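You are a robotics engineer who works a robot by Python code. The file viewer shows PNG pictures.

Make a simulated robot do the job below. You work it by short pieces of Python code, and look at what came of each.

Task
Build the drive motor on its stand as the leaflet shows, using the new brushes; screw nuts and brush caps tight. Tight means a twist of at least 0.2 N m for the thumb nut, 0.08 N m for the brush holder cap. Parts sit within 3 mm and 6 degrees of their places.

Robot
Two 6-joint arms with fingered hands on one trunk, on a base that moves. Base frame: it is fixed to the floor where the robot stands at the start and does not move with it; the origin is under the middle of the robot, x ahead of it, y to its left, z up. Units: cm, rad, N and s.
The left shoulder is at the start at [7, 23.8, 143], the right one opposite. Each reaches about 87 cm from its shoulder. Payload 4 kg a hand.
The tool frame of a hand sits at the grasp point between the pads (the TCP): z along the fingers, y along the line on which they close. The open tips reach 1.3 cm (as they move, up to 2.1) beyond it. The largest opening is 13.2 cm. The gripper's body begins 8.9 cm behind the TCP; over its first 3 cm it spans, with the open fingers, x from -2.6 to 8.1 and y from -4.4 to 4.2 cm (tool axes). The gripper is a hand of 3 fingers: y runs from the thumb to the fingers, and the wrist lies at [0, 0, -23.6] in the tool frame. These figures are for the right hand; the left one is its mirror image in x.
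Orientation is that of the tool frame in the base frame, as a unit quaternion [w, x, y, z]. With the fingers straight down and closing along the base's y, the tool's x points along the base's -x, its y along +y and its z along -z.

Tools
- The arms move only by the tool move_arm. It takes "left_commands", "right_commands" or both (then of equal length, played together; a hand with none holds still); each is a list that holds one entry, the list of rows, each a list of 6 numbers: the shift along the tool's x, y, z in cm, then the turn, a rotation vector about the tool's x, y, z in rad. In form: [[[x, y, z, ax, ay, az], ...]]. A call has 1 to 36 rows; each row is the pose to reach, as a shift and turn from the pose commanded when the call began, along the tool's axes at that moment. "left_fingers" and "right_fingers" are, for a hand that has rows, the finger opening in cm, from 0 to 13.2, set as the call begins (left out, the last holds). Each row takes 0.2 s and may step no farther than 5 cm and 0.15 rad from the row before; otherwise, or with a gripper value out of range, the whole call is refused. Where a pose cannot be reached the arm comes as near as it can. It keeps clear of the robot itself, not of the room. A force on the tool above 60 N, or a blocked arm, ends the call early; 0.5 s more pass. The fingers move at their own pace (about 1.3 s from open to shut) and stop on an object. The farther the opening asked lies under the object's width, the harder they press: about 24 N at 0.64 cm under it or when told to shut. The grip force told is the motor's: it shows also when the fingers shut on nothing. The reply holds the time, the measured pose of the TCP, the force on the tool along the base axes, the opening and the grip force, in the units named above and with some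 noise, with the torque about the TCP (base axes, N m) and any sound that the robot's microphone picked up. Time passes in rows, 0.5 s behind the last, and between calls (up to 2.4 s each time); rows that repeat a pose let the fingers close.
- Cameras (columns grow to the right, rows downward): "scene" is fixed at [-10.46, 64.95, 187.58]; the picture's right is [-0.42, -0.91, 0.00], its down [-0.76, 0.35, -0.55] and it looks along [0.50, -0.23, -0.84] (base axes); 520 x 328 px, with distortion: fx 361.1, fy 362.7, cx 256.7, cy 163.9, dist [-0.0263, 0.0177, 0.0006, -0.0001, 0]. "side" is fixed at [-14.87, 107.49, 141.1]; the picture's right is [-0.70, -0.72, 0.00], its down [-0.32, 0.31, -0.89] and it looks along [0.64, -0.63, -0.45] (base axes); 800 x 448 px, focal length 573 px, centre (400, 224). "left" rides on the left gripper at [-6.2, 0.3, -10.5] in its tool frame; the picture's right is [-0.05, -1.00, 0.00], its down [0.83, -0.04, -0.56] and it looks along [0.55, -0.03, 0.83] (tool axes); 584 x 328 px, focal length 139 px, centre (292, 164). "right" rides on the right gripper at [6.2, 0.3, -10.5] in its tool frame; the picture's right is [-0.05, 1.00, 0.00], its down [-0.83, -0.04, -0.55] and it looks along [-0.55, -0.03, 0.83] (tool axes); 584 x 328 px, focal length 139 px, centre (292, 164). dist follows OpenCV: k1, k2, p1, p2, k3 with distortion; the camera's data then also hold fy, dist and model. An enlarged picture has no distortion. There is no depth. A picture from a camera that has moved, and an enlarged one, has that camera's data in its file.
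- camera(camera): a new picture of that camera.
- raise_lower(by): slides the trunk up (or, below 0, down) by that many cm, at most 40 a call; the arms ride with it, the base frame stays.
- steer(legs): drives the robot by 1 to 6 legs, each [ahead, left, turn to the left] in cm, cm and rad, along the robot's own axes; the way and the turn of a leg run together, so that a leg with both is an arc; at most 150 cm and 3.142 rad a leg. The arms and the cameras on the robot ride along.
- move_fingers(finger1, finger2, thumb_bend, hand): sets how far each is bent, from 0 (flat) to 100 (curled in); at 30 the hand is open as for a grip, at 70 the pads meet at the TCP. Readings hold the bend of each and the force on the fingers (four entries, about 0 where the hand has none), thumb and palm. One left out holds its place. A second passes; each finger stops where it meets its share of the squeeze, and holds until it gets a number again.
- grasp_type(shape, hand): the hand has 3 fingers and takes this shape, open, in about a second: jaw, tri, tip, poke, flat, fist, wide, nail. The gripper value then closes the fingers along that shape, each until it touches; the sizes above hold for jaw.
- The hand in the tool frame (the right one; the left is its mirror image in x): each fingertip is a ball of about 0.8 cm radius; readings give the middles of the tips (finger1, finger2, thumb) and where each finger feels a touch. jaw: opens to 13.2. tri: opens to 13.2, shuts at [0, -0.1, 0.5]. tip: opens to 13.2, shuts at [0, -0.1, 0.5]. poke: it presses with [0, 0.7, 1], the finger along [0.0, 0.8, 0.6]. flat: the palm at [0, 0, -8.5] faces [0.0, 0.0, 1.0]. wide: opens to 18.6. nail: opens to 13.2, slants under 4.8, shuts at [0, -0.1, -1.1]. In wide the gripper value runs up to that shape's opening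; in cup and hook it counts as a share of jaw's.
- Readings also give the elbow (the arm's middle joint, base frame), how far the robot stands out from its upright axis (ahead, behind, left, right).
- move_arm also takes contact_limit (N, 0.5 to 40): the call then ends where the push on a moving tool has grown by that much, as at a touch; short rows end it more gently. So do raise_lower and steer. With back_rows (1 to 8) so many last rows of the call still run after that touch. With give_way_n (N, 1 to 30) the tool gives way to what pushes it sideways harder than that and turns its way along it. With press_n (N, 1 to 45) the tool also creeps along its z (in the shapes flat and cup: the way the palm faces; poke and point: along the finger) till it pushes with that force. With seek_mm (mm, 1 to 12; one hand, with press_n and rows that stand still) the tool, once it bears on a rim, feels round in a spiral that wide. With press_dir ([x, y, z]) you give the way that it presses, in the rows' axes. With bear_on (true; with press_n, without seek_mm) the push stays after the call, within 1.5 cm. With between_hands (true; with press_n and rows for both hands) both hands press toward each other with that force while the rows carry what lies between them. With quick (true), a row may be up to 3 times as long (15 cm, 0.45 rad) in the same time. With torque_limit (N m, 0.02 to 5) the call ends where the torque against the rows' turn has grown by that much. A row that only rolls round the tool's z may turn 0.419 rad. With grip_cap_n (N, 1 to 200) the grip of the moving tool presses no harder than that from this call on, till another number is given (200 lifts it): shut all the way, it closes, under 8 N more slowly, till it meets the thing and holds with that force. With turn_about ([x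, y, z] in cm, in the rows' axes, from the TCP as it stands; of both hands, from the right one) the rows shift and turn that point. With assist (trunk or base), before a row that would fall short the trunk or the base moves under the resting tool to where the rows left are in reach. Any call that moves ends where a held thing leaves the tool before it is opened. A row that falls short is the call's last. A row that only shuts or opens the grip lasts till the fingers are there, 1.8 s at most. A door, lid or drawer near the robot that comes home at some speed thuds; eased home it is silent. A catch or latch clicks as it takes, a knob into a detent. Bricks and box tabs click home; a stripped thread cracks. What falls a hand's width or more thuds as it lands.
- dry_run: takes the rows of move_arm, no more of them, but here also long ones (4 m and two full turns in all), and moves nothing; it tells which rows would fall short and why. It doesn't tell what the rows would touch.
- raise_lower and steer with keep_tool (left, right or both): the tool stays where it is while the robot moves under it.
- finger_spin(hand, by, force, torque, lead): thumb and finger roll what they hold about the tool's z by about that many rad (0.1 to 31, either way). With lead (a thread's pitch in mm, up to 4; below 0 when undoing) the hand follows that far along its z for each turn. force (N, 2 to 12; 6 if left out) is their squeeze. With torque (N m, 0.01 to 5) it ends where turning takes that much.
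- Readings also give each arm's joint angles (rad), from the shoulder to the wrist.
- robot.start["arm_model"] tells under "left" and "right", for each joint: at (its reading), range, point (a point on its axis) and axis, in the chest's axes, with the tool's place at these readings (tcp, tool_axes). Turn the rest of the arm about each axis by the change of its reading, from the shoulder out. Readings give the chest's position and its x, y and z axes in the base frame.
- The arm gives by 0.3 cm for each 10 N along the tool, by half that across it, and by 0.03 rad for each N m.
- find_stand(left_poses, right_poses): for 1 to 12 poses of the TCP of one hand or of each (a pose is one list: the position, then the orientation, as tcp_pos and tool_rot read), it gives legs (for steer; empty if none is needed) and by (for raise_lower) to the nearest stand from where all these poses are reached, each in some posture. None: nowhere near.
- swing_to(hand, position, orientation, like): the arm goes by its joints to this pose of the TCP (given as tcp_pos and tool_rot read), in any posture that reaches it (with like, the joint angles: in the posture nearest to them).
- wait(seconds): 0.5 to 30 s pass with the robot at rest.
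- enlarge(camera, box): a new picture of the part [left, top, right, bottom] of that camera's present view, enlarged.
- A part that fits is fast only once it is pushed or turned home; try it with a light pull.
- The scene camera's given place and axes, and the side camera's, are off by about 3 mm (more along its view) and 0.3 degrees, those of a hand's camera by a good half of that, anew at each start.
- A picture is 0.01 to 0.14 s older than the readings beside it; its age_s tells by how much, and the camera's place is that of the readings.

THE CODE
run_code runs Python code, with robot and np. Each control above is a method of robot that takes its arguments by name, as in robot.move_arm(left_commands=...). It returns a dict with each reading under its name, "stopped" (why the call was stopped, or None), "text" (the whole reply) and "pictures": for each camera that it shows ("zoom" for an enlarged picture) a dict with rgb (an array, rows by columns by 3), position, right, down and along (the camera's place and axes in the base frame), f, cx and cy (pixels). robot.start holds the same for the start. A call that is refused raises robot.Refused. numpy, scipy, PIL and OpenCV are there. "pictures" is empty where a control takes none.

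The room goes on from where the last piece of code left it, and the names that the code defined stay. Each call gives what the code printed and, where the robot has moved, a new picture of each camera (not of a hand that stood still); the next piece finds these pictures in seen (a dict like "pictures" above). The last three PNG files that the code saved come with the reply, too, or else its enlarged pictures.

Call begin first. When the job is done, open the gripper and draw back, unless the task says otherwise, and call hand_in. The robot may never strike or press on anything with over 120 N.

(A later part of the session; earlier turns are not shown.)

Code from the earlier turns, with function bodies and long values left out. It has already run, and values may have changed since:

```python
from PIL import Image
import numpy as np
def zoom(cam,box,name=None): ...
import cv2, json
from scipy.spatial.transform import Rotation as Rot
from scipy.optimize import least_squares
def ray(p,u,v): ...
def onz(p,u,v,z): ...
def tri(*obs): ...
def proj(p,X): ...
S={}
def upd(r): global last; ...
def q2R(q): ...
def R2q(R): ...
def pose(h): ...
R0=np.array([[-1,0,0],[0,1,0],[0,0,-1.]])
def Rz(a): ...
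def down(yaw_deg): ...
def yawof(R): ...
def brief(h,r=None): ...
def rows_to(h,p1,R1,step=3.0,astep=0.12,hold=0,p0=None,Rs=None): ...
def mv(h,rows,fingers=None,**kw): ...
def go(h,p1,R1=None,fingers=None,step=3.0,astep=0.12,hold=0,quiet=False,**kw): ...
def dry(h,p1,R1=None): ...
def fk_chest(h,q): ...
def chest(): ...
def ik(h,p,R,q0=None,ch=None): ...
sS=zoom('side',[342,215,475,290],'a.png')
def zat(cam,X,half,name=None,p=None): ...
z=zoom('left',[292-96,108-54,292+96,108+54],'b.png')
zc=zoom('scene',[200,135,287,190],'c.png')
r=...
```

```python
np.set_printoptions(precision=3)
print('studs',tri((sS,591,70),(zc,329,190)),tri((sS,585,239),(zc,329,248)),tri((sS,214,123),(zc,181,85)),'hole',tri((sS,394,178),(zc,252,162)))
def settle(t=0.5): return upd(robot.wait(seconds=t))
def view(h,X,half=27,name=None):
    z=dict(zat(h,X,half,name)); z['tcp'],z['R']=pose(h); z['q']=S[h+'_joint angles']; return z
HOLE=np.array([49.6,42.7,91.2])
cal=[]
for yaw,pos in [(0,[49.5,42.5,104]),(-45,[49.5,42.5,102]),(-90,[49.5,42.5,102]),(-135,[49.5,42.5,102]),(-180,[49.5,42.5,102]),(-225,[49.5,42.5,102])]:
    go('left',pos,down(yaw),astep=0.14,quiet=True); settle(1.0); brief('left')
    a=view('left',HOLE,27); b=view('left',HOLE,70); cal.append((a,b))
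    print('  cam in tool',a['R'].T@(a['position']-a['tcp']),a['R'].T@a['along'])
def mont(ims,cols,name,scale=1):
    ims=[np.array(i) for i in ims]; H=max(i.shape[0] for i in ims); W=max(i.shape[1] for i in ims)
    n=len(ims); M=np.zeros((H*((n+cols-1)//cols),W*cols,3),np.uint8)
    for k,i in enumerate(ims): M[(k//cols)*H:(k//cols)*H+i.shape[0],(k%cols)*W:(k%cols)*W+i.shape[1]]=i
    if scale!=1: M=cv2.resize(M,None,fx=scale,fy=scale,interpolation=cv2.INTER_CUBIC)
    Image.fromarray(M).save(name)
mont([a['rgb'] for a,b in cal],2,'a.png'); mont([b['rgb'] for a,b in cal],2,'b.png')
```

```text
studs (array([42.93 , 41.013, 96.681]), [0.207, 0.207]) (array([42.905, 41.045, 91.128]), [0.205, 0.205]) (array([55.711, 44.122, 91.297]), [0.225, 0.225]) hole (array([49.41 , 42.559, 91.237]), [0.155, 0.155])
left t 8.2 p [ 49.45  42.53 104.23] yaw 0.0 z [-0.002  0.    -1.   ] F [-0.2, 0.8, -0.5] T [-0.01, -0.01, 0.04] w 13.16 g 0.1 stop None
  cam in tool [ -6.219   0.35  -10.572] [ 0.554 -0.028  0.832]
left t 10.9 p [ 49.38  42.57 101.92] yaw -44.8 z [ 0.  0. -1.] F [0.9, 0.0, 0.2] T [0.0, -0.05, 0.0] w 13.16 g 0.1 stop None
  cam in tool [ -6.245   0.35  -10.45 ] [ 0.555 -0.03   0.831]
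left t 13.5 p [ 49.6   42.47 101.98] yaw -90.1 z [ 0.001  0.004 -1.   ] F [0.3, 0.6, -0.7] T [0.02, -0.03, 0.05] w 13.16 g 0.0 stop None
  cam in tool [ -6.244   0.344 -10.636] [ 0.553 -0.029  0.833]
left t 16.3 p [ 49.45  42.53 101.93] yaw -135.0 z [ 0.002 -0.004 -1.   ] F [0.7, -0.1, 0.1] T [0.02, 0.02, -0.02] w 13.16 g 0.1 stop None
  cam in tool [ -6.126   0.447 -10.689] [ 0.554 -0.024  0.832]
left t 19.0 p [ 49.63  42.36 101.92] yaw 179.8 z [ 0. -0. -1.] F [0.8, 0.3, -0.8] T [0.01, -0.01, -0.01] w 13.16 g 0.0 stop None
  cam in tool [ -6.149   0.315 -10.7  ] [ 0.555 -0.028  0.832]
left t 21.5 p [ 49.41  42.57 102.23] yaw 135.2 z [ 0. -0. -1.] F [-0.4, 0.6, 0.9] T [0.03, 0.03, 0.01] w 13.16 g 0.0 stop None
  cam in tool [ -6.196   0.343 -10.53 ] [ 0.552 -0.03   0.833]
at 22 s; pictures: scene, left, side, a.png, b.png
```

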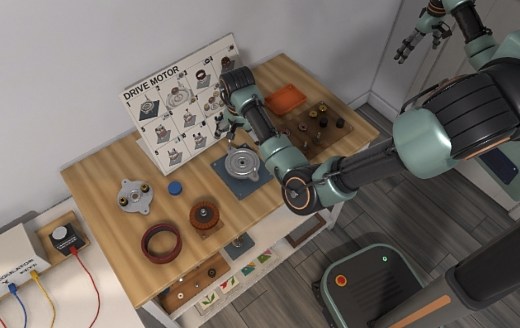

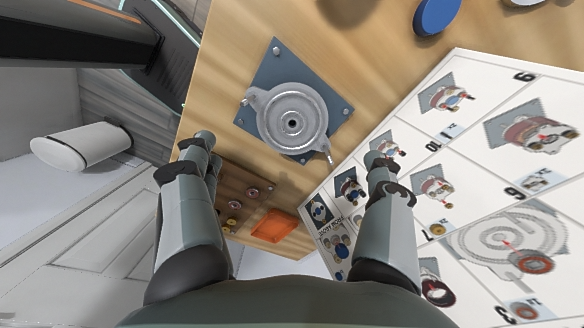

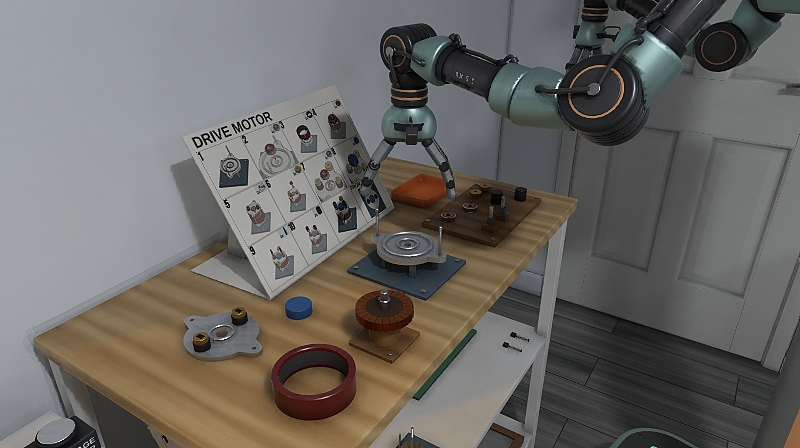

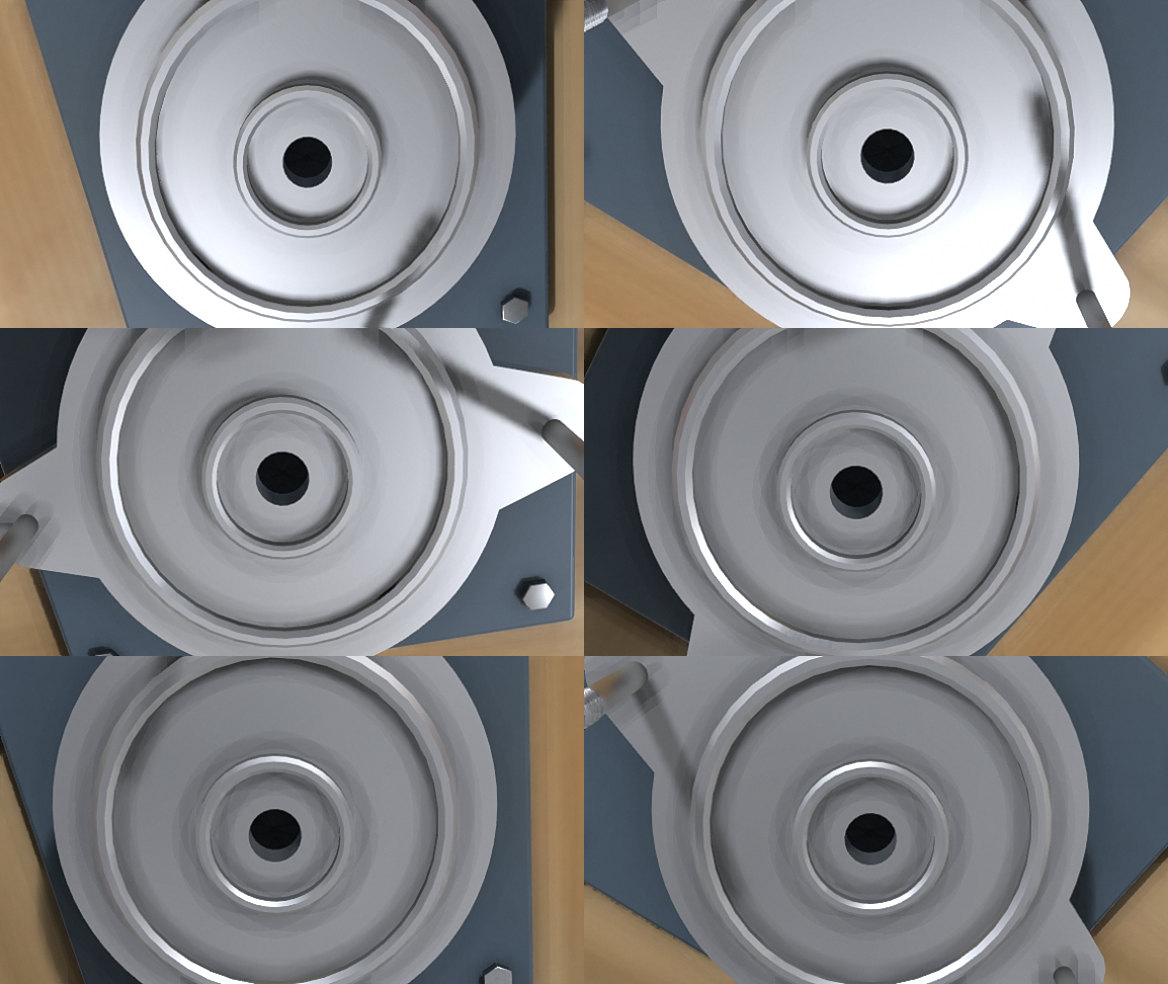

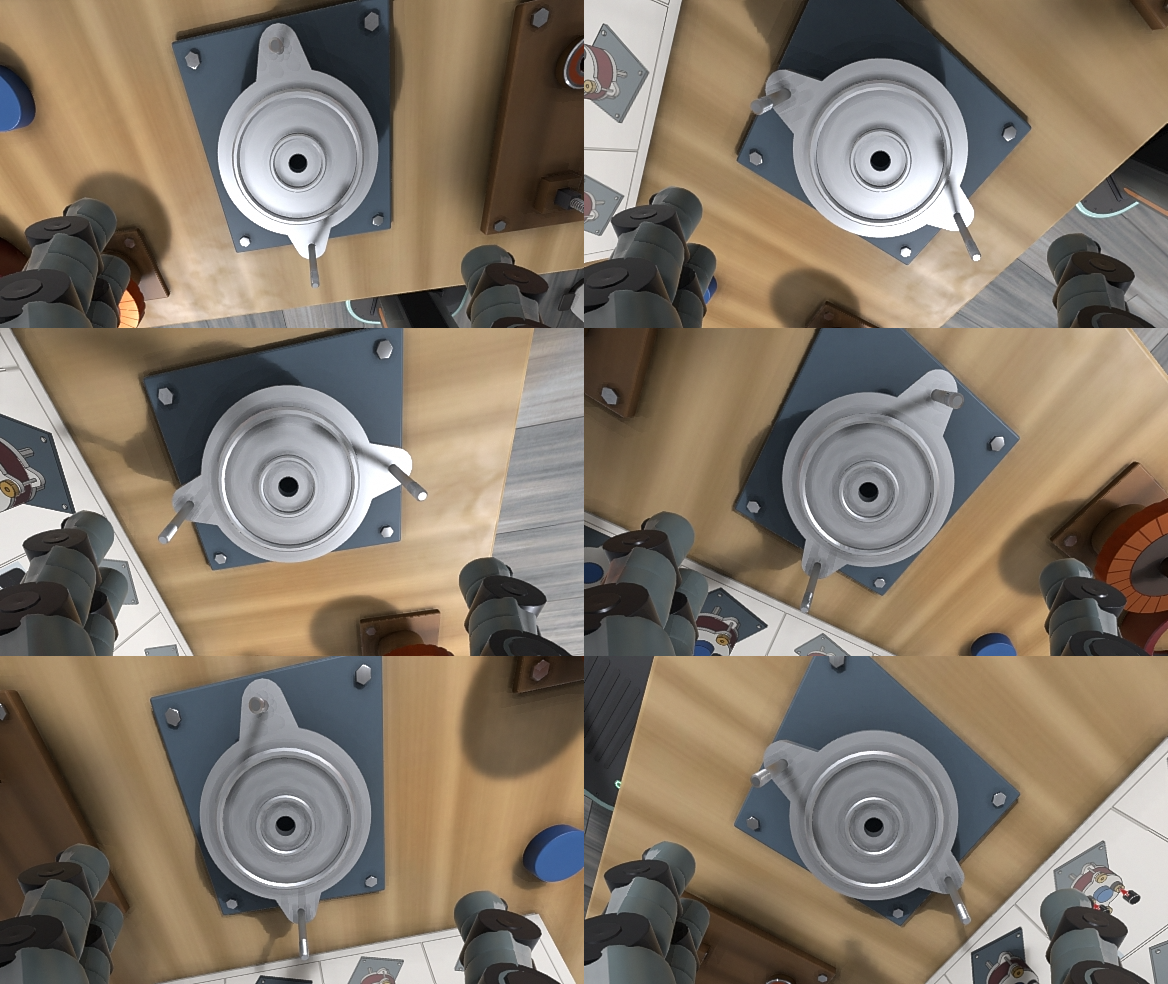

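```python
def blob(mask,u,v):
    n,lab,st,cen=cv2.connectedComponentsWithStats(mask.astype(np.uint8))
    best=min([i for i in range(1,n) if st[i,4]>15],key=lambda i:np.hypot(*(cen[i]-[u,v])))
    return lab==best
def cen(m):
    ys,xs=np.nonzero(m); return np.array([xs.mean()+.5,ys.mean()+.5])
obsH=[]
for a,b in cal:
    g=a['rgb'].astype(float).mean(2); m=blob(g<100,292,164); c=cen(m); obsH.append(c); 
print(tri(*[(a,*c) for (a,b),c in zip(cal,obsH)]))
bol=[[(193,60),(371,20),(245,241),(377,219)],[(756-584,158),None,(906-584,252),(1009-584,133)],[(220,558-328),(166,396-328),(387,531-328),(384,349-328)],[(880-584,582-328),(753-584,507-328),(997-584,443-328),None],[(371,882-656),(232,903-656),(363,674-656),(174,717-656)],[(1000-584,799-656),(898-584,913-656),None,(753-584,823-656)]]
obsB=[]
for (a,b),bl in zip(cal,bol):
    o=[]
    for uv in bl:
        if uv is None: o.append(None); continue
        im=b['rgb'].astype(float); u,v=uv
        sub=im[v-12:v+13,u-12:u+13] if v>=12 else None
        # bolt top: grey and brighter than blue plate
        m=(sub[...,0]>95)&(np.abs(sub[...,0]-sub[...,2])<25)
        c=cen(blob(m,12,12))+[u-12,v-12]; o.append(c)
    obsB.append(o)
for k in range(4):
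    print(k,tri(*[(b,*o[k]) for (a,b),o in zip(cal,obsB) if o[k] is not None]))
def corr(p,x):
    Cm=np.array([p['right'],p['down'],p['along']]).T
    U,_,Vt=np.linalg.svd(Cm); Cm=U@Vt
    C2=Cm@Rot.from_rotvec(x[3:6]).as_matrix()
    q=dict(p); q['position']=np.array(p['position'])+Cm@x[:3]; q['right'],q['down'],q['along']=C2.T
    return q
CAMP=np.array([-6.2,0.3,-10.5]); 
def res(x,mode):
    out=[]
    for (a,b),c,o in zip(cal,obsH,obsB):
        if mode=='tcp':
            a=dict(a);b=dict(b); a['position']=b['position']=a['tcp']+a['R']@CAMP
        out+=list((proj(corr(a,x),x[6:9])[0]-c)/a['f']*25*2)
        for k in range(4):
            if o[k] is not None: out+=list((proj(corr(b,x),x[9+3*k:12+3*k])[0]-o[k])/b['f']*25)
    out+=list(x[:3]/0.2*0.03)+list(x[3:6]/0.004*0.03)
    return np.array(out)
x0=np.r_[np.zeros(6),HOLE,np.concatenate([tri(*[(b,*o[k]) for (a,b),o in zip(cal,obsB) if o[k] is not None])[0] for k in range(4)])]
for mode in('cam','tcp'):
    s=least_squares(res,x0,args=(mode,)); print(mode,np.sqrt(np.mean(s.fun**2)),s.x[:6],s.x[6:].reshape(-1,3))
```

```text
(array([49.725, 42.398, 91.828]), [0.148, 0.16, 0.234, 0.617, 0.144, 0.009])
0 (array([55.285, 49.766, 87.992]), [0.065, 0.174, 0.068, 0.093, 0.049, 0.097])
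1 (array([58.117, 37.914, 87.824]), [0.041, 0.035, 0.065, 0.043, 0.107])
2 (array([41.626, 46.641, 88.014]), [0.126, 0.151, 0.038, 0.068, 0.02])
3 (array([44.183, 34.827, 87.718]), [0.072, 0.119, 0.13, 0.155, 0.208])
cam 0.21754418227595326 [-0.466 -1.144  0.347 -0.001  0.013  0.005] [[49.804 42.381 88.308]
 [55.969 50.636 84.116]
 [59.138 37.381 83.943]
 [40.665 47.139 84.035]
 [43.584 33.88  83.75 ]]
tcp 0.23115616016463023 [-0.448 -1.389  0.26  -0.004  0.008  0.011] [[49.758 42.384 87.586]
 [56.145 50.78  83.353]
 [59.274 37.198 83.153]
 [40.451 47.301 83.306]
 [43.362 33.764 83.058]]
at 22 s; pictures: none, as the robot has not moved
```

```python
HOLE=np.array([49.72,42.4,91.5])
for yaw,pos in [(-180,[53,47,100]),(-180,[47,37,103]),(-90,[46,38,100]),(-90,[53,46,104]),(0,[46,44,100])]:
    go('left',pos,down(yaw),astep=0.14,quiet=True); settle(1.0); brief('left')
    a=view('left',HOLE,27); b=view('left',HOLE,70); cal.append((a,b))
    print('  cam in tool',a['R'].T@(a['position']-a['tcp']),a['R'].T@a['along'])
BOL=np.array([[55.285,49.766,87.9],[58.117,37.914,87.9],[41.626,46.641,87.9],[44.183,34.827,87.9]])
obsH=[];obsB=[];vis=[]
for a,b in cal:
    g=a['rgb'].astype(float).mean(2); u,v=proj(a,HOLE)[0]
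    ring=[g[int(v+38*np.sin(t)),int(u+38*np.cos(t))] for t in np.linspace(0,6.28,20)]
    m=blob(g<0.5*(np.median(ring)+45),u,v); obsH.append(cen(m))
    o=[]; im=b['rgb'].astype(float); V=b['rgb'].copy()
    for k in range(4):
        u,v=np.round(proj(b,BOL[k])[0]).astype(int)
        if not(16<u<567 and 16<v<311): o.append(None); continue
        sub=im[v-16:v+17,u-16:u+17]
        m=(sub[...,0]>95)&(np.abs(sub[...,0]-sub[...,2])<25)
        try:
            mm=blob(m,16,16)
            if mm.sum()>330 or mm[0].any() or mm[-1].any() or mm[:,0].any() or mm[:,-1].any(): raise ValueError
            c=cen(mm)+[u-16,v-16]; o.append(c); cv2.circle(V,tuple(int(t) for t in c),2,(255,0,0),-1)
        except ValueError: o.append(None)
    obsB.append(o); vis.append(V)
print(tri(*[(a,*c) for (a,b),c in zip(cal,obsH)]))
x0=np.r_[np.zeros(6),HOLE,BOL.ravel()]
for mode in('tcp','cam'):
    s=least_squares(res,x0,args=(mode,),loss='soft_l1',f_scale=0.05); print(mode,np.sqrt(np.mean(s.fun**2)),s.x[:3],np.degrees(s.x[3:6]),s.x[6:].reshape(-1,3))
print(s.fun)
mont(vis[6:],2,'a.png')
```

```text
left t 24.2 p [ 53.03  46.87 100.01] yaw 179.8 z [-0.002 -0.002 -1.   ] F [-1.1, -0.6, -1.1] T [-0.02, 0.01, -0.01] w 13.16 g 0.0 stop None
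  cam in tool [ -6.13    0.296 -10.587] [ 0.554 -0.029  0.832]
left t 26.5 p [ 47.01  37.06 102.89] yaw -179.9 z [ 0.002  0.006 -1.   ] F [-0.1, 0.9, -0.2] T [-0.02, 0.02, 0.03] w 13.16 g 0.1 stop None
  cam in tool [ -6.139   0.314 -10.624] [ 0.554 -0.03   0.832]
left t 30.4 p [ 45.99  37.99 100.04] yaw -90.4 z [ 0.001 -0.004 -1.   ] F [0.0, -0.4, -1.2] T [-0.01, 0.01, 0.04] w 13.16 g 0.2 stop None
  cam in tool [ -6.213   0.349 -10.553] [ 0.552 -0.028  0.833]
left t 33.1 p [ 53.03  46.   104.16] yaw -89.8 z [ 0.    -0.003 -1.   ] F [-1.0, -0.3, 0.0] T [0.02, -0.03, 0.01] w 13.16 g 0.1 stop None
  cam in tool [ -6.111   0.283 -10.563] [ 0.556 -0.03   0.831]
left t 37.1 p [45.97 43.95 99.86] yaw 0.1 z [ 0.002  0.006 -1.   ] F [-0.6, 0.5, -0.4] T [0.0, -0.02, 0.04] w 13.16 g 0.1 stop None
  cam in tool [ -6.282   0.361 -10.525] [ 0.555 -0.029  0.831]
(array([49.796, 42.289, 91.586]), [0.02, 0.153, 0.065, 0.101, 0.091, 0.069, 0.096, 0.166, 0.139, 0.189, 0.035])
tcp 0.08474733708826092 [-0.063 -0.14  -0.103] [-0.149  0.2   -0.373] [[49.757 42.267 91.198]
 [55.321 49.973 87.378]
 [58.219 37.9   87.354]
 [41.364 46.689 87.178]
 [44.099 34.628 87.17 ]]
cam 0.09534382182585084 [-0.019 -0.027 -0.162] [ 0.091  0.204 -0.42 ] [[49.828 42.277 91.274]
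 [55.412 50.038 87.377]
 [58.309 37.88  87.412]
 [41.361 46.739 87.175]
 [44.114 34.596 87.221]]
[ 0.026 -0.017  0.03   0.001 -0.003  0.013  0.046  0.002 -0.03  -0.016 -0.3   -0.289 -0.201 -0.14  -0.068 -0.103  0.064  0.078  0.033  0.006  0.07   0.051
 -0.067 -0.035  0.087  0.145  0.092 -0.094  0.063 -0.027  0.054 -0.048  0.027 -0.041 -0.03  -0.106  0.03  -0.037 -0.011 -0.035  0.015 -0.002  0.029 -0.203
 -0.087  0.244 -0.005  0.08  -0.004  0.099 -0.062  0.197  0.139 -0.011  0.088 -0.018  0.066 -0.005 -0.041  0.158  0.054  0.058  0.034  0.058  0.014  0.02
  0.051  0.026 -0.046 -0.065 -0.141  0.027 -0.045  0.016 -0.052  0.001  0.042  0.034 -0.349 -0.161 -0.16  -0.066 -0.165 -0.115 -0.117  0.007 -0.01   0.111
  0.006  0.095  0.061  0.006 -0.003 -0.004 -0.024  0.012  0.027 -0.055]
at 37 s; pictures: scene, left, side, a.png
```

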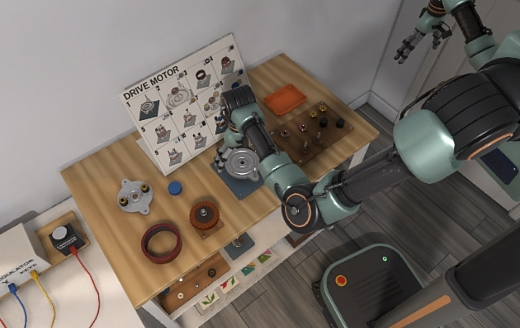

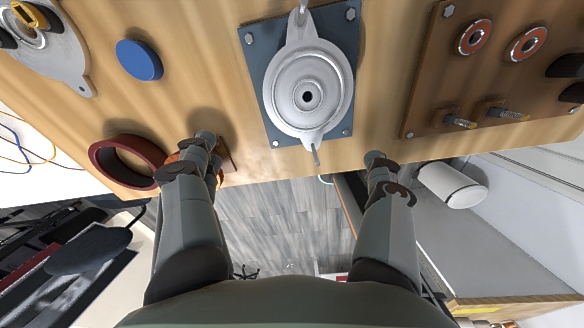

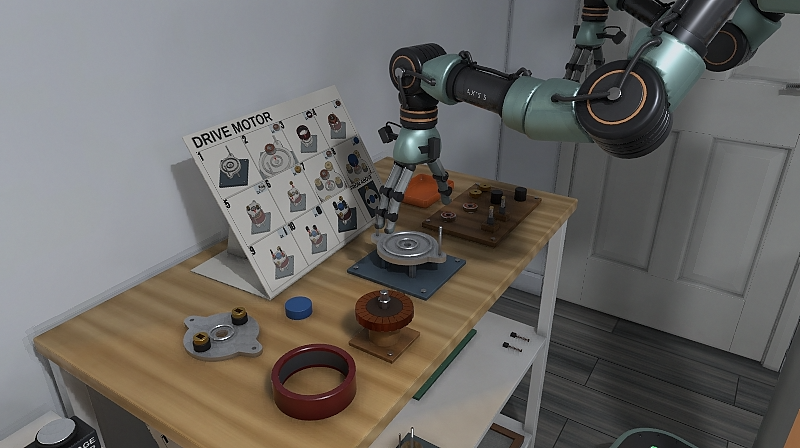

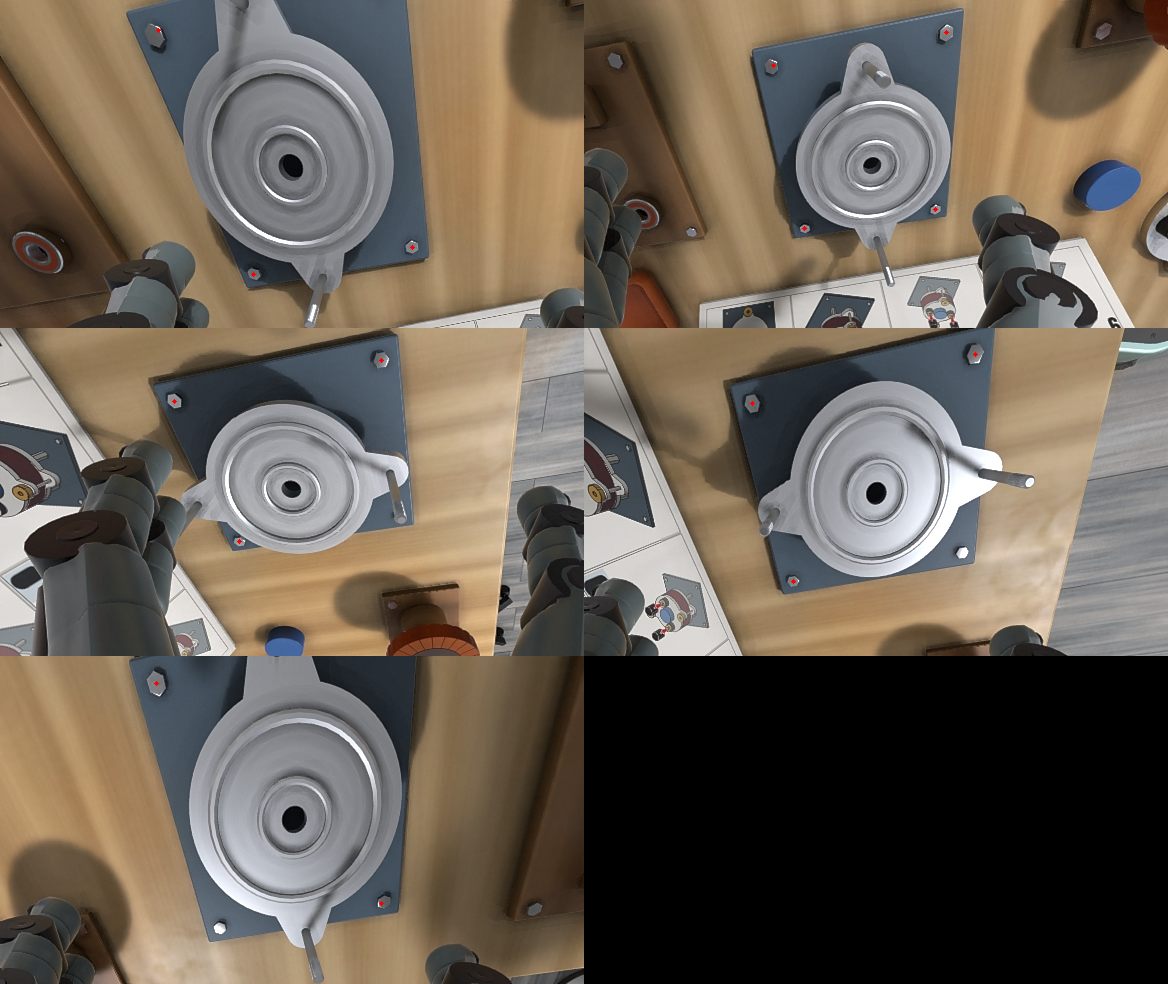

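```python
from scipy.ndimage import map_coordinates, gaussian_filter
def ortho(p,c,z,half,n=400,yaw=0):
    """top view on plane z; picture up = +x (rotated by yaw), picture left = +y"""
    s=np.linspace(half,-half,n); A,B=np.meshgrid(s,s,indexing='ij')
    ca,sa=np.cos(np.radians(yaw)),np.sin(np.radians(yaw))
    X=np.stack([c[0]+ca*A-sa*B,c[1]+sa*A+ca*B,np.full_like(A,z)],-1).reshape(-1,3)
    uv=proj(p,X).reshape(n,n,2).astype(np.float32)-0.5
    return cv2.remap(p['rgb'],uv[...,0],uv[...,1],cv2.INTER_CUBIC)
def circ(c,r,n=72,a0=0,a1=360):
    t=np.radians(np.linspace(a0,a1,n,endpoint=(a1-a0)<360)); return np.stack([c[0]+r*np.cos(t),c[1]+r*np.sin(t),np.full(n,c[2])],-1)
def edges(p,c,r,w=0.25,n=72,a0=0,a1=360,sign=0,chan=None,minG=8):
    im=p['rgb'].astype(float)
    if chan is not None: im=chan(im)[...,None]
    H,W=im.shape[:2]; rr=np.linspace(r-w,r+w,41); out=[]
    P=np.stack([proj(p,circ(c,x,n,a0,a1)) for x in rr],1)
    for k in range(n):
        uv=P[k]
        if uv.min()<2 or uv[:,0].max()>W-2 or uv[:,1].max()>H-2: continue
        v=np.stack([map_coordinates(im[...,j],[uv[:,1]-.5,uv[:,0]-.5],order=1) for j in range(im.shape[2])],-1)
        v=gaussian_filter(v,(1.2,0),mode='nearest'); d=np.gradient(v,axis=0)
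        g=np.linalg.norm(d,axis=1) if sign==0 else sign*d.mean(1)
        i=int(np.argmax(g))
        if i<2 or i>38: continue
        lo,hi=max(0,i-3),min(41,i+4); ww=np.clip(g[lo:hi]-0.5*g[i],0,None)
        if g[i]*6<minG: continue
        out.append((uv[lo:hi]*ww[:,None]).sum(0)/ww.sum())
    return np.array(out)
def fitc(p,uv,z,r=None):
    X=np.array([onz(p,u,v,z)[:2] for u,v in uv]); c0=X.mean(0)
    if r is None:
        s=least_squares(lambda x:np.linalg.norm(X-x[:2],axis=1)-x[2],np.r_[c0,np.linalg.norm(X-c0,axis=1).mean()],loss='cauchy',f_scale=0.02); return s.x,np.median(np.abs(s.fun))
    s=least_squares(lambda x:np.linalg.norm(X-x[:2],axis=1)-r,c0,loss='cauchy',f_scale=0.02); return np.r_[s.x,r],np.median(np.abs(s.fun))
xc=np.r_[-0.04,-0.08,-0.13,np.radians([-0.03,0.2,-0.4])]
for (a,b),c in zip(cal,obsH):
    a2=corr(a,xc); b2=corr(b,xc); h=onz(a2,*c,91.24)
    e=edges(b2,[h[0],h[1],91.24],5.1,0.5); f,er=fitc(b2,e,91.24)
    e2=edges(a2,h,0.65,0.2); f2,er2=fitc(a2,e2,91.24)
    print(h,f,round(er,3),f2,round(er2,3),'tcp-cam',a['tcp']+a['R']@CAMP-a['position'])
mont([ortho(corr(b,xc),[49.8,42.28],91.24,9,360) for a,b in cal[:9]],3,'a.png')
```

```text
[49.798 42.307 91.24 ] [49.87  42.295  4.723] 0.041 [49.784 42.307  0.672] 0.002 tcp-cam [-0.019 -0.05  -0.072]
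[49.657 42.287 91.24 ] [49.693 42.299  4.724] 0.028 [49.646 42.297  0.667] 0.002 tcp-cam [-0.067 -0.004  0.05 ]
[49.876 42.263 91.24 ] [49.857 42.277  4.644] 0.013 [49.877 42.277  0.672] 0.001 tcp-cam [-0.044  0.045 -0.136]
[49.91  42.279 91.24 ] [49.794 42.152  4.807] 0.025 [49.922 42.29   0.672] 0.002 tcp-cam [-0.156  0.051 -0.189]
[49.89  42.274 91.24 ] [49.565 42.273  4.962] 0.031 [49.907 42.274  0.671] 0.002 tcp-cam [-0.051  0.015 -0.2  ]
[49.772 42.351 91.24 ] [49.867 42.042  5.264] 0.065 [49.786 42.339  0.67 ] 0.002 tcp-cam [ 0.027  0.034 -0.03 ]
[49.846 42.213 91.24 ] [49.877 42.195  4.645] 0.008 [49.864 42.211  0.672] 0.002 tcp-cam [-0.07  -0.004 -0.087]
[49.823 42.226 91.24 ] [49.352 42.766  4.92 ] 0.063 [49.84  42.225  0.669] 0.002 tcp-cam [-0.06   0.015 -0.124]
[49.787 42.274 91.24 ] [49.858 42.471  4.552] 0.011 [49.791 42.287  0.671] 0.002 tcp-cam [-0.049  0.013 -0.053]
[49.691 42.352 91.24 ] [49.649 42.399  4.648] 0.012 [49.688 42.365  0.671] 0.002 tcp-cam [ 0.017 -0.089 -0.063]
[49.85  42.298 91.24 ] [49.789 42.276  4.646] 0.005 [49.834 42.296  0.672] 0.002 tcp-cam [-0.082 -0.061 -0.026]
at 37 s; pictures: a.png
```

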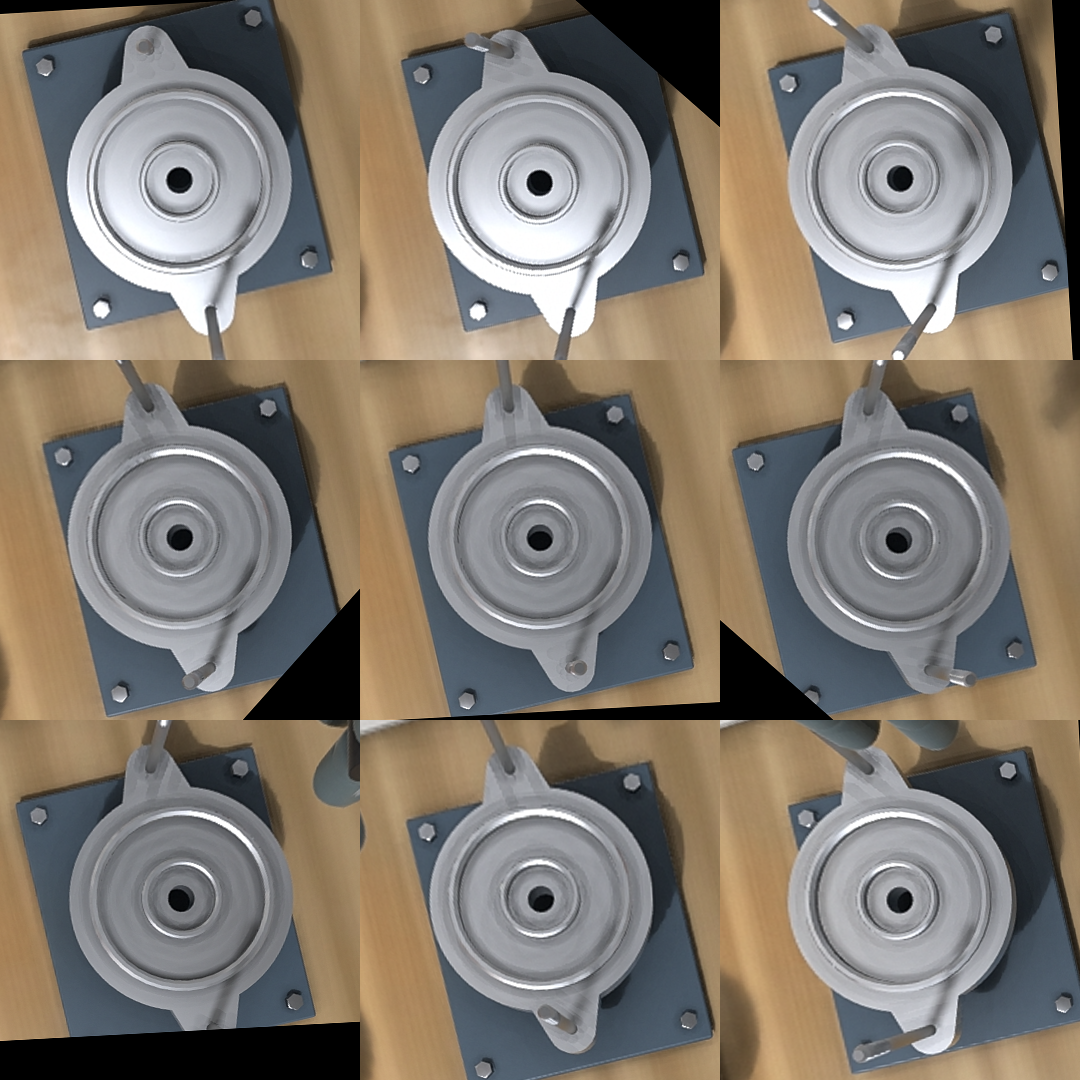

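```python
def res2(x,wm):
    out=[]
    for (a,b),c,o in zip(cal,obsH,obsB):
        a=dict(a);b=dict(b); a['position']=b['position']=wm*(a['tcp']+a['R']@CAMP)+(1-wm)*a['position']
        out+=list((proj(corr(a,x),x[6:9])[0]-c)/a['f']*22*1.5)
        for k in range(4):
            if o[k] is not None: out+=list((proj(corr(b,x),x[9+3*k:12+3*k])[0]-o[k])/b['f']*25*0.7)
    out+=list(x[:3]/0.15*0.05)+list(x[3:6]/0.003*0.05)
    return np.array(out)
for wm in(0,0.5,1):
    s=least_squares(res2,x0,args=(wm,),loss='soft_l1',f_scale=0.05); print(wm,np.median(np.abs(s.fun)),s.cost,s.x[:3],np.degrees(s.x[3:6]),s.x[6:9])
    if wm==0.5: XC=s.x[:6].copy(); HOLE=s.x[6:9].copy(); BOL=s.x[9:].reshape(4,3)
print(BOL)
def fix(p,h='left'):
    p=dict(p); p['tcp'],p['R']=pose(h); p['raw']=p['position']
    p['position']=0.5*(p['tcp']+p['R']@CAMP)+0.5*p['position']
    return corr(p,XC)
def V(X,half=27,name=None): return fix(zat('left',X,half,name))
B1=np.array([56.7,23.1,88.4]); B2=np.array([56.4,16.15,88.4])
go('left',[50,36,103],down(-30),astep=0.14,quiet=True)
vb=[]
for yaw,pos in [(-90,[55,22,98]),(-180,[55,22,98])]:
    go('left',pos,down(yaw),astep=0.14,quiet=True); settle(1.0); brief('left')
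    vb.append((V(B1),V(B2),V([55,14,88],80)))
mont([x['rgb'] for v in vb for x in v[:2]],2,'a.png'); mont([v[2]['rgb'] for v in vb],1,'b.png',1.5)
```

```text
0 0.03486069052761917 0.1201174672074066 [-0.001 -0.076 -0.07 ] [ 0.099  0.12  -0.319] [49.824 42.274 91.196]
0.5 0.030088752046053834 0.09947696085791502 [-0.016 -0.091 -0.07 ] [ 0.03   0.109 -0.315] [49.79  42.27  91.195]
1 0.027741029919169186 0.09768205989068372 [-0.031 -0.104 -0.067] [-0.024  0.096 -0.279] [49.752 42.264 91.197]
[[55.379 49.99  87.316]
 [58.252 37.873 87.326]
 [41.378 46.725 87.129]
 [44.086 34.625 87.149]]
left t 42.2 p [55.04 22.1  97.85] yaw -89.7 z [-0.001  0.004 -1.   ] F [1.2, 0.3, -0.5] T [0.03, -0.03, 0.0] w 13.16 g 0.0 stop None
left t 46.5 p [55.12 21.93 98.03] yaw 179.7 z [-0.004  0.002 -1.   ] F [-0.3, 0.7, -0.6] T [-0.02, -0.01, 0.04] w 13.16 g 0.2 stop None
at 47 s; pictures: scene, left, side, a.png, b.png
```

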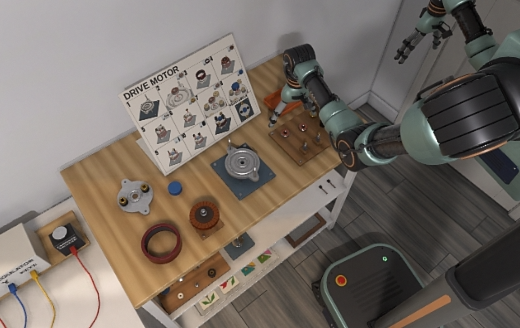

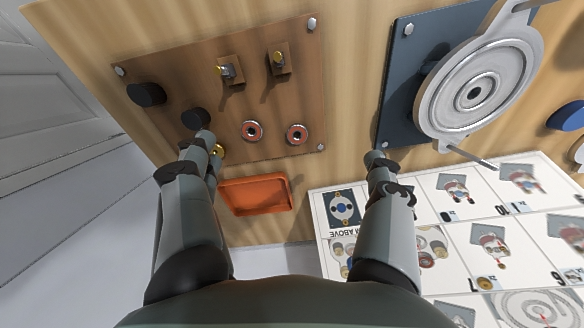

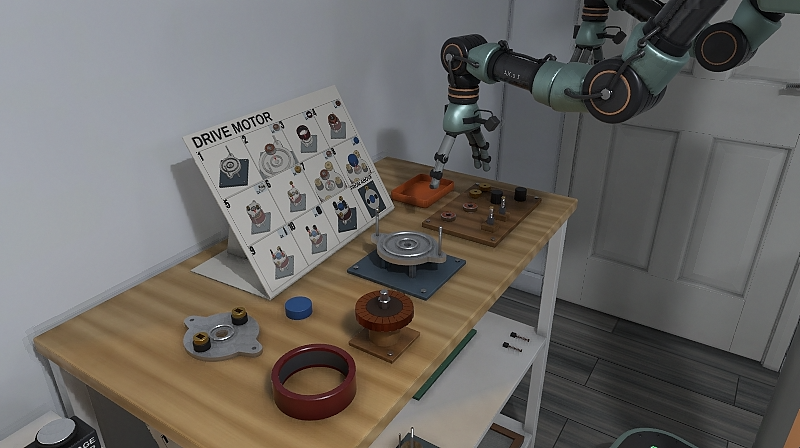

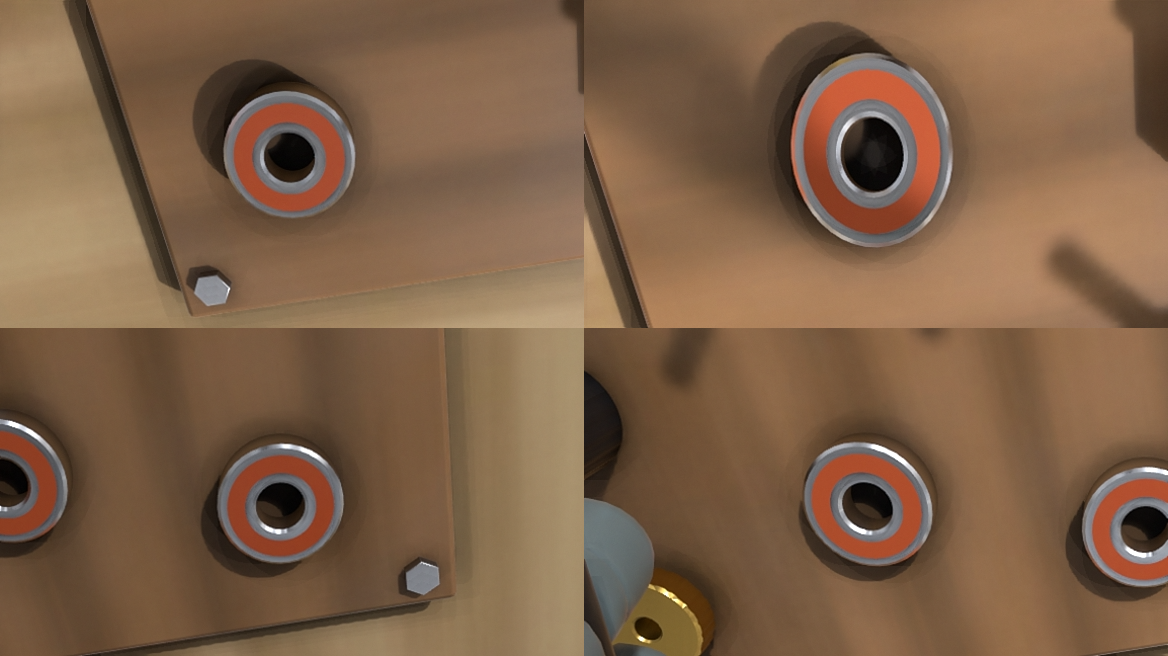

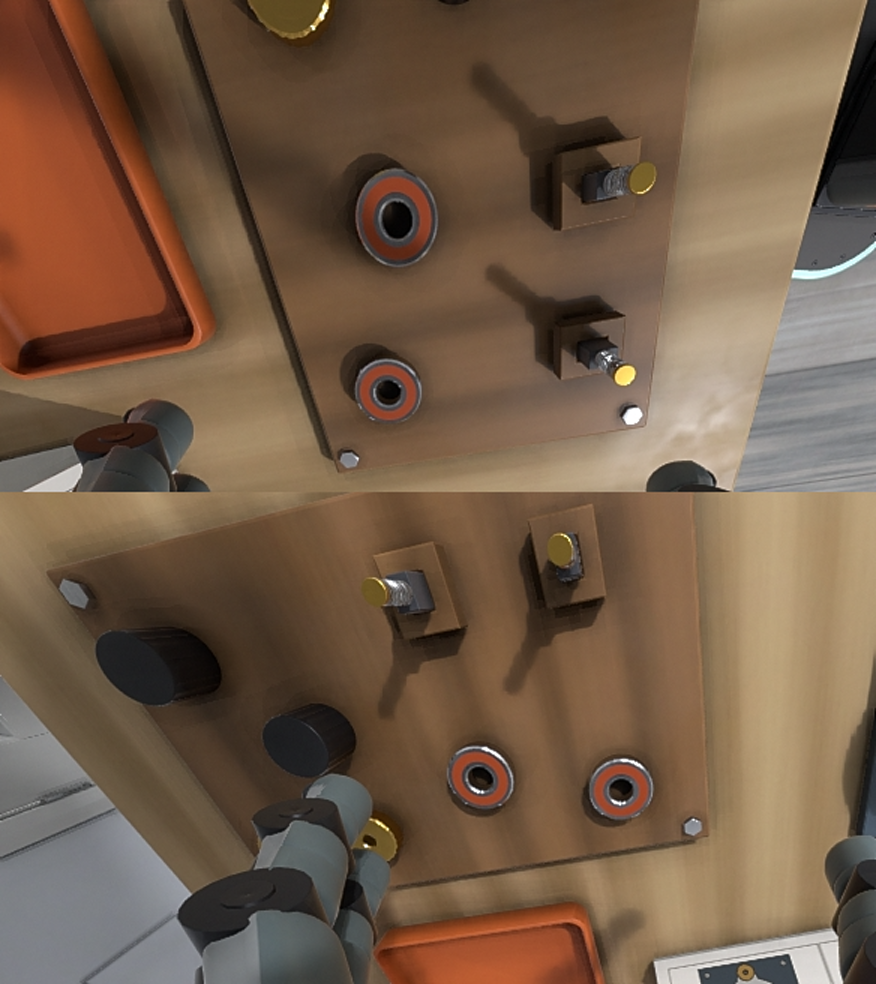

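```python
def orange(im): return (im[...,0]-im[...,1])/(im.sum(2)+30)*600
def fit_bearing(p,c,z):
    c=np.array([c[0],c[1],z])
    for w in(0.45,0.15):
        e=edges(p,c,1.25,w,sign=-1,chan=orange); f,er=fitc(p,e,z); c[:2]=f[:2]
    return f,er
for k,B in enumerate((B1,B2)):
    ob=[]
    for v in vb:
        f,er=fit_bearing(v[k],B,88.3); print(f,er); ob.append((v[k],*proj(v[k],[f[0],f[1],88.3])[0]))
    print(tri(*ob))
a,b=vb[0][2],vb[1][2]
print('br1 top',tri((a,624/1.5,374/1.5),(b,561/1.5,(550-492)/1.5)),'br2 top',tri((a,642/1.5,178/1.5),(b,375/1.5,(591-492)/1.5)))
print('board corner',tri((vb[0][0],191,315),(vb[1][0],452,597-328)),'bolt',tri((vb[0][0],212,290),(vb[1][0],423,577-328)))
mont([ortho(v[0],[56.75,23.05],88.3,2.5,400) for v in vb]+[ortho(cal[i][0] if 0 else corr(cal[i][0],XC),HOLE,91.6,2.5,400) for i in(0,4)],2,'a.png')
r=upd(robot.grasp_type(shape='nail',hand='left')); print(r['text'])
r=mv('left',[[0]*6]*3,fingers=4.2); print(r['left_fingertips'],r['left_width'])
zat('side',pose('left')[0]+[0,0,2],37,'b.png'); z=V(pose('left')[0],60,'c.png')
```

```text
[56.787 22.884  1.352] 0.00229417735238846
[56.962 22.851  1.349] 0.0009024380242437235
(array([56.793, 22.798, 88.643]), [0.044, 0.044])
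[56.532 15.895  1.353] 0.0018408760666831503
[56.711 15.851  1.357] 0.0025101806329024257
(array([56.54 , 15.924, 88.669]), [0.043, 0.043])
br1 top (array([47.735, 20.187, 92.368]), [0.063, 0.063]) br2 top (array([49.083, 14.394, 92.46 ]), [0.033, 0.033])
board corner (array([59.575, 27.835, 87.644]), [0.041, 0.041]) bolt (array([58.91 , 26.878, 87.853]), [0.03, 0.03])
time_s: 47.4
left_tcp_pos: [55.12, 21.93, 98.04]
left_tool_rot: [-0.001, 1.0, -0.003, -0.002]
left_force: [-0.5, 0.3, 0.4]
left_wrist_torque: [0.01, -0.03, -0.01]
left_width: 13.16
left_grip_force: 0.0
left_shape: nail
left_bend: [30.0, 30.0, 30.0]
left_finger forces: [0.0, 0.0, 0.0, 0.0, 0.0, 0.0]
left_fingertips: [[-1.22, 7.5, 0.5], [1.24, 7.4, 0.48], [-0.04, -7.47, 0.39]]
left_joint angles: [0.433, -0.04, 0.0, 1.253, -0.037, -1.688, -1.564]
left_elbow: [23.02, 22.66, 120.95]
right_tcp_pos: [54.53, -23.83, 108.94]
right_tool_rot: [0.0, 0.001, 1.0, -0.001]
right_force: [-0.4, 0.1, 0.3]
right_wrist_torque: [0.0, 0.0, 0.01]
right_width: 13.19
right_grip_force: 0.0
right_shape: jaw
right_bend: [30.0, 30.0, 30.0]
right_finger forces: [0.0, 0.0, 0.0, 0.1, 0.0, 0.1]
right_fingertips: [[1.11, 7.35, 0.44], [-1.22, 7.38, 0.47], [0.1, -7.45, 0.35]]
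right_joint angles: [0.478, -0.002, 0.0, 1.541, -0.002, -2.016, -1.573]
right_elbow: [24.51, -23.68, 121.57]
trunk travel left (down, up): [-93.5, 0.5]
robot x, y, heading: [-0.3, 0.09, 0.001]
stands out: [58.9, 23.5, 30.6, 32.3]
chest position: [0.41, -0.03, 148.9]
chest axes: [[1.0, 0.0, -0.0029], [0.0, 1.0, 0.0], [0.0029, 0.0, 1.0]]
[[-1.21, 2.84, -1.11], [1.2, 2.88, -1.12], [0.08, -2.99, -1.22]] 3.96
at 50 s; pictures: scene, left, side, a.png, b.png, c.png
```

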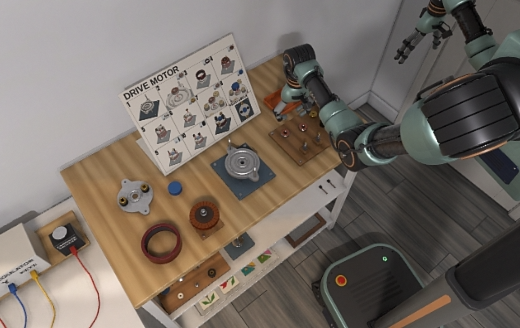

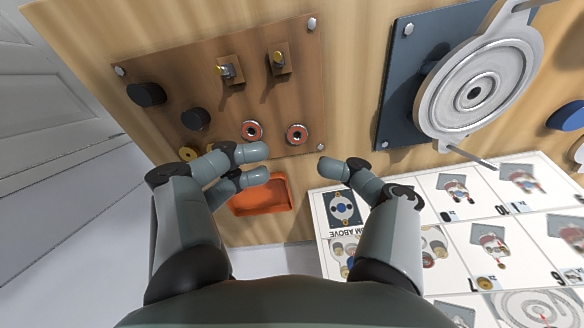

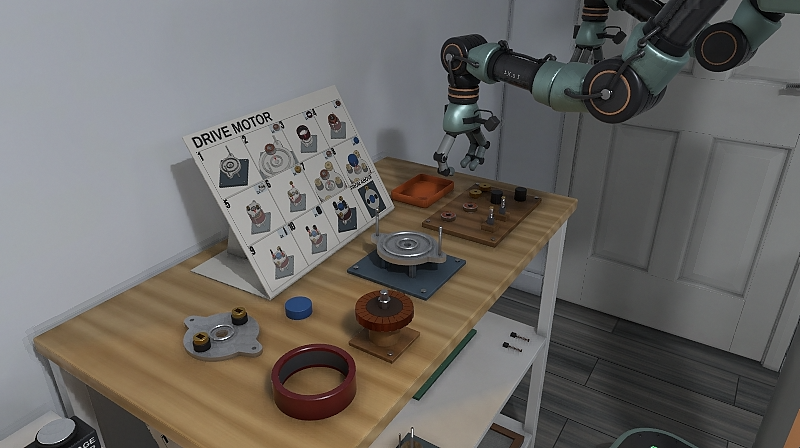

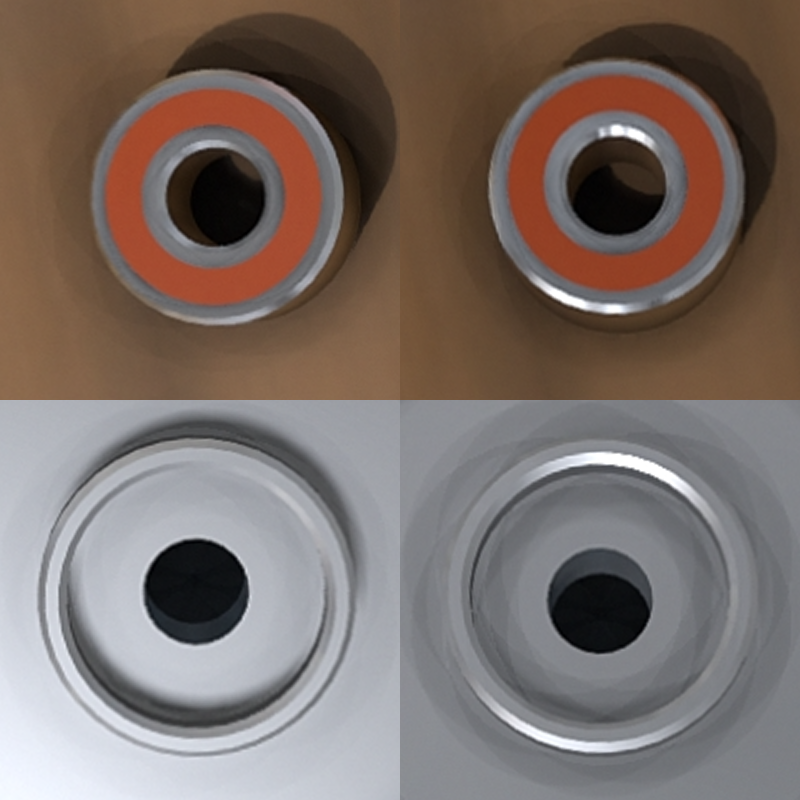

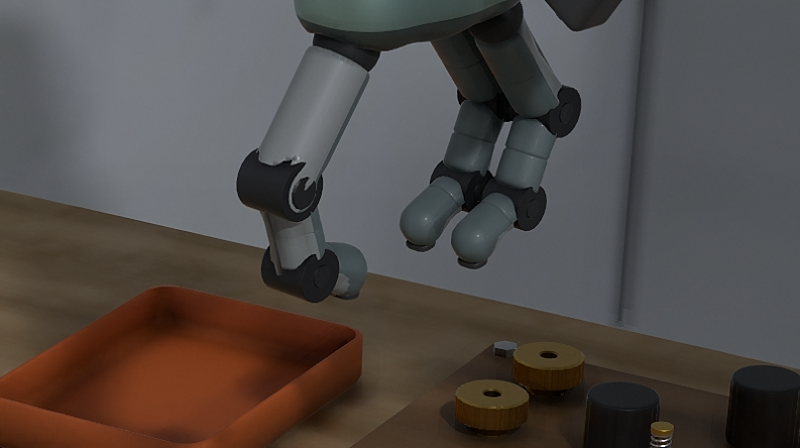

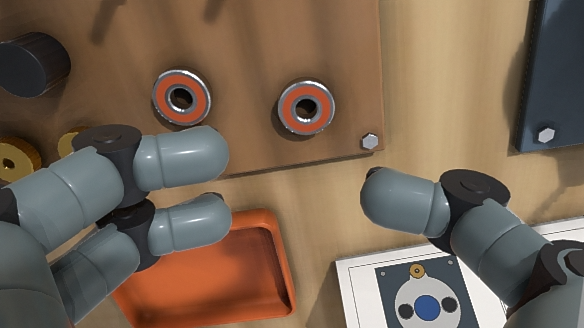

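```python
ims=[]
for sh in('tip','tri','jaw'):
    r=upd(robot.grasp_type(shape=sh,hand='left'))
    for w in (3.0,0.8):
        r=mv('left',[[0]*6]*5,fingers=w); print(sh,w,r['left_fingertips'],r['left_width'],r['left_bend'])
        ims.append(cv2.resize(zat('side',pose('left')[0]+[0,0,2],30)['rgb'],(584,328))); ims.append(V(pose('left')[0],45)['rgb'])
mont(ims[:4],2,'a.png'); mont(ims[4:8],2,'b.png'); mont(ims[8:],2,'c.png')
```

```text
tip 3.0 [[-1.16, 2.33, 0.46], [1.27, 2.31, 0.5], [-0.03, -2.44, 0.41]] 2.96 [61.0, 61.0, 61.0]
tip 0.8 [[-1.21, 1.27, 0.51], [1.19, 1.2, 0.51], [0.08, -1.29, 0.38]] 0.76 [68.0, 68.0, 68.0]
tri 3.0 [[-1.24, 2.23, 0.51], [1.16, 2.3, 0.44], [0.03, -2.41, 0.35]] 2.94 [61.0, 61.0, 61.0]
tri 0.8 [[-1.19, 1.35, 0.53], [1.11, 1.31, 0.51], [0.05, -1.34, 0.38]] 0.79 [67.0, 67.0, 68.0]
jaw 3.0 [[-1.2, 2.34, 0.51], [1.22, 2.3, 0.41], [0.02, -2.4, 0.35]] 2.88 [61.0, 61.0, 61.0]
jaw 0.8 [[-1.18, 1.09, 0.56], [1.2, 1.04, 0.55], [0.06, -1.33, 0.38]] 0.94 [68.0, 68.0, 67.0]
at 68 s; pictures: scene, left, side, a.png, b.png, c.png
```

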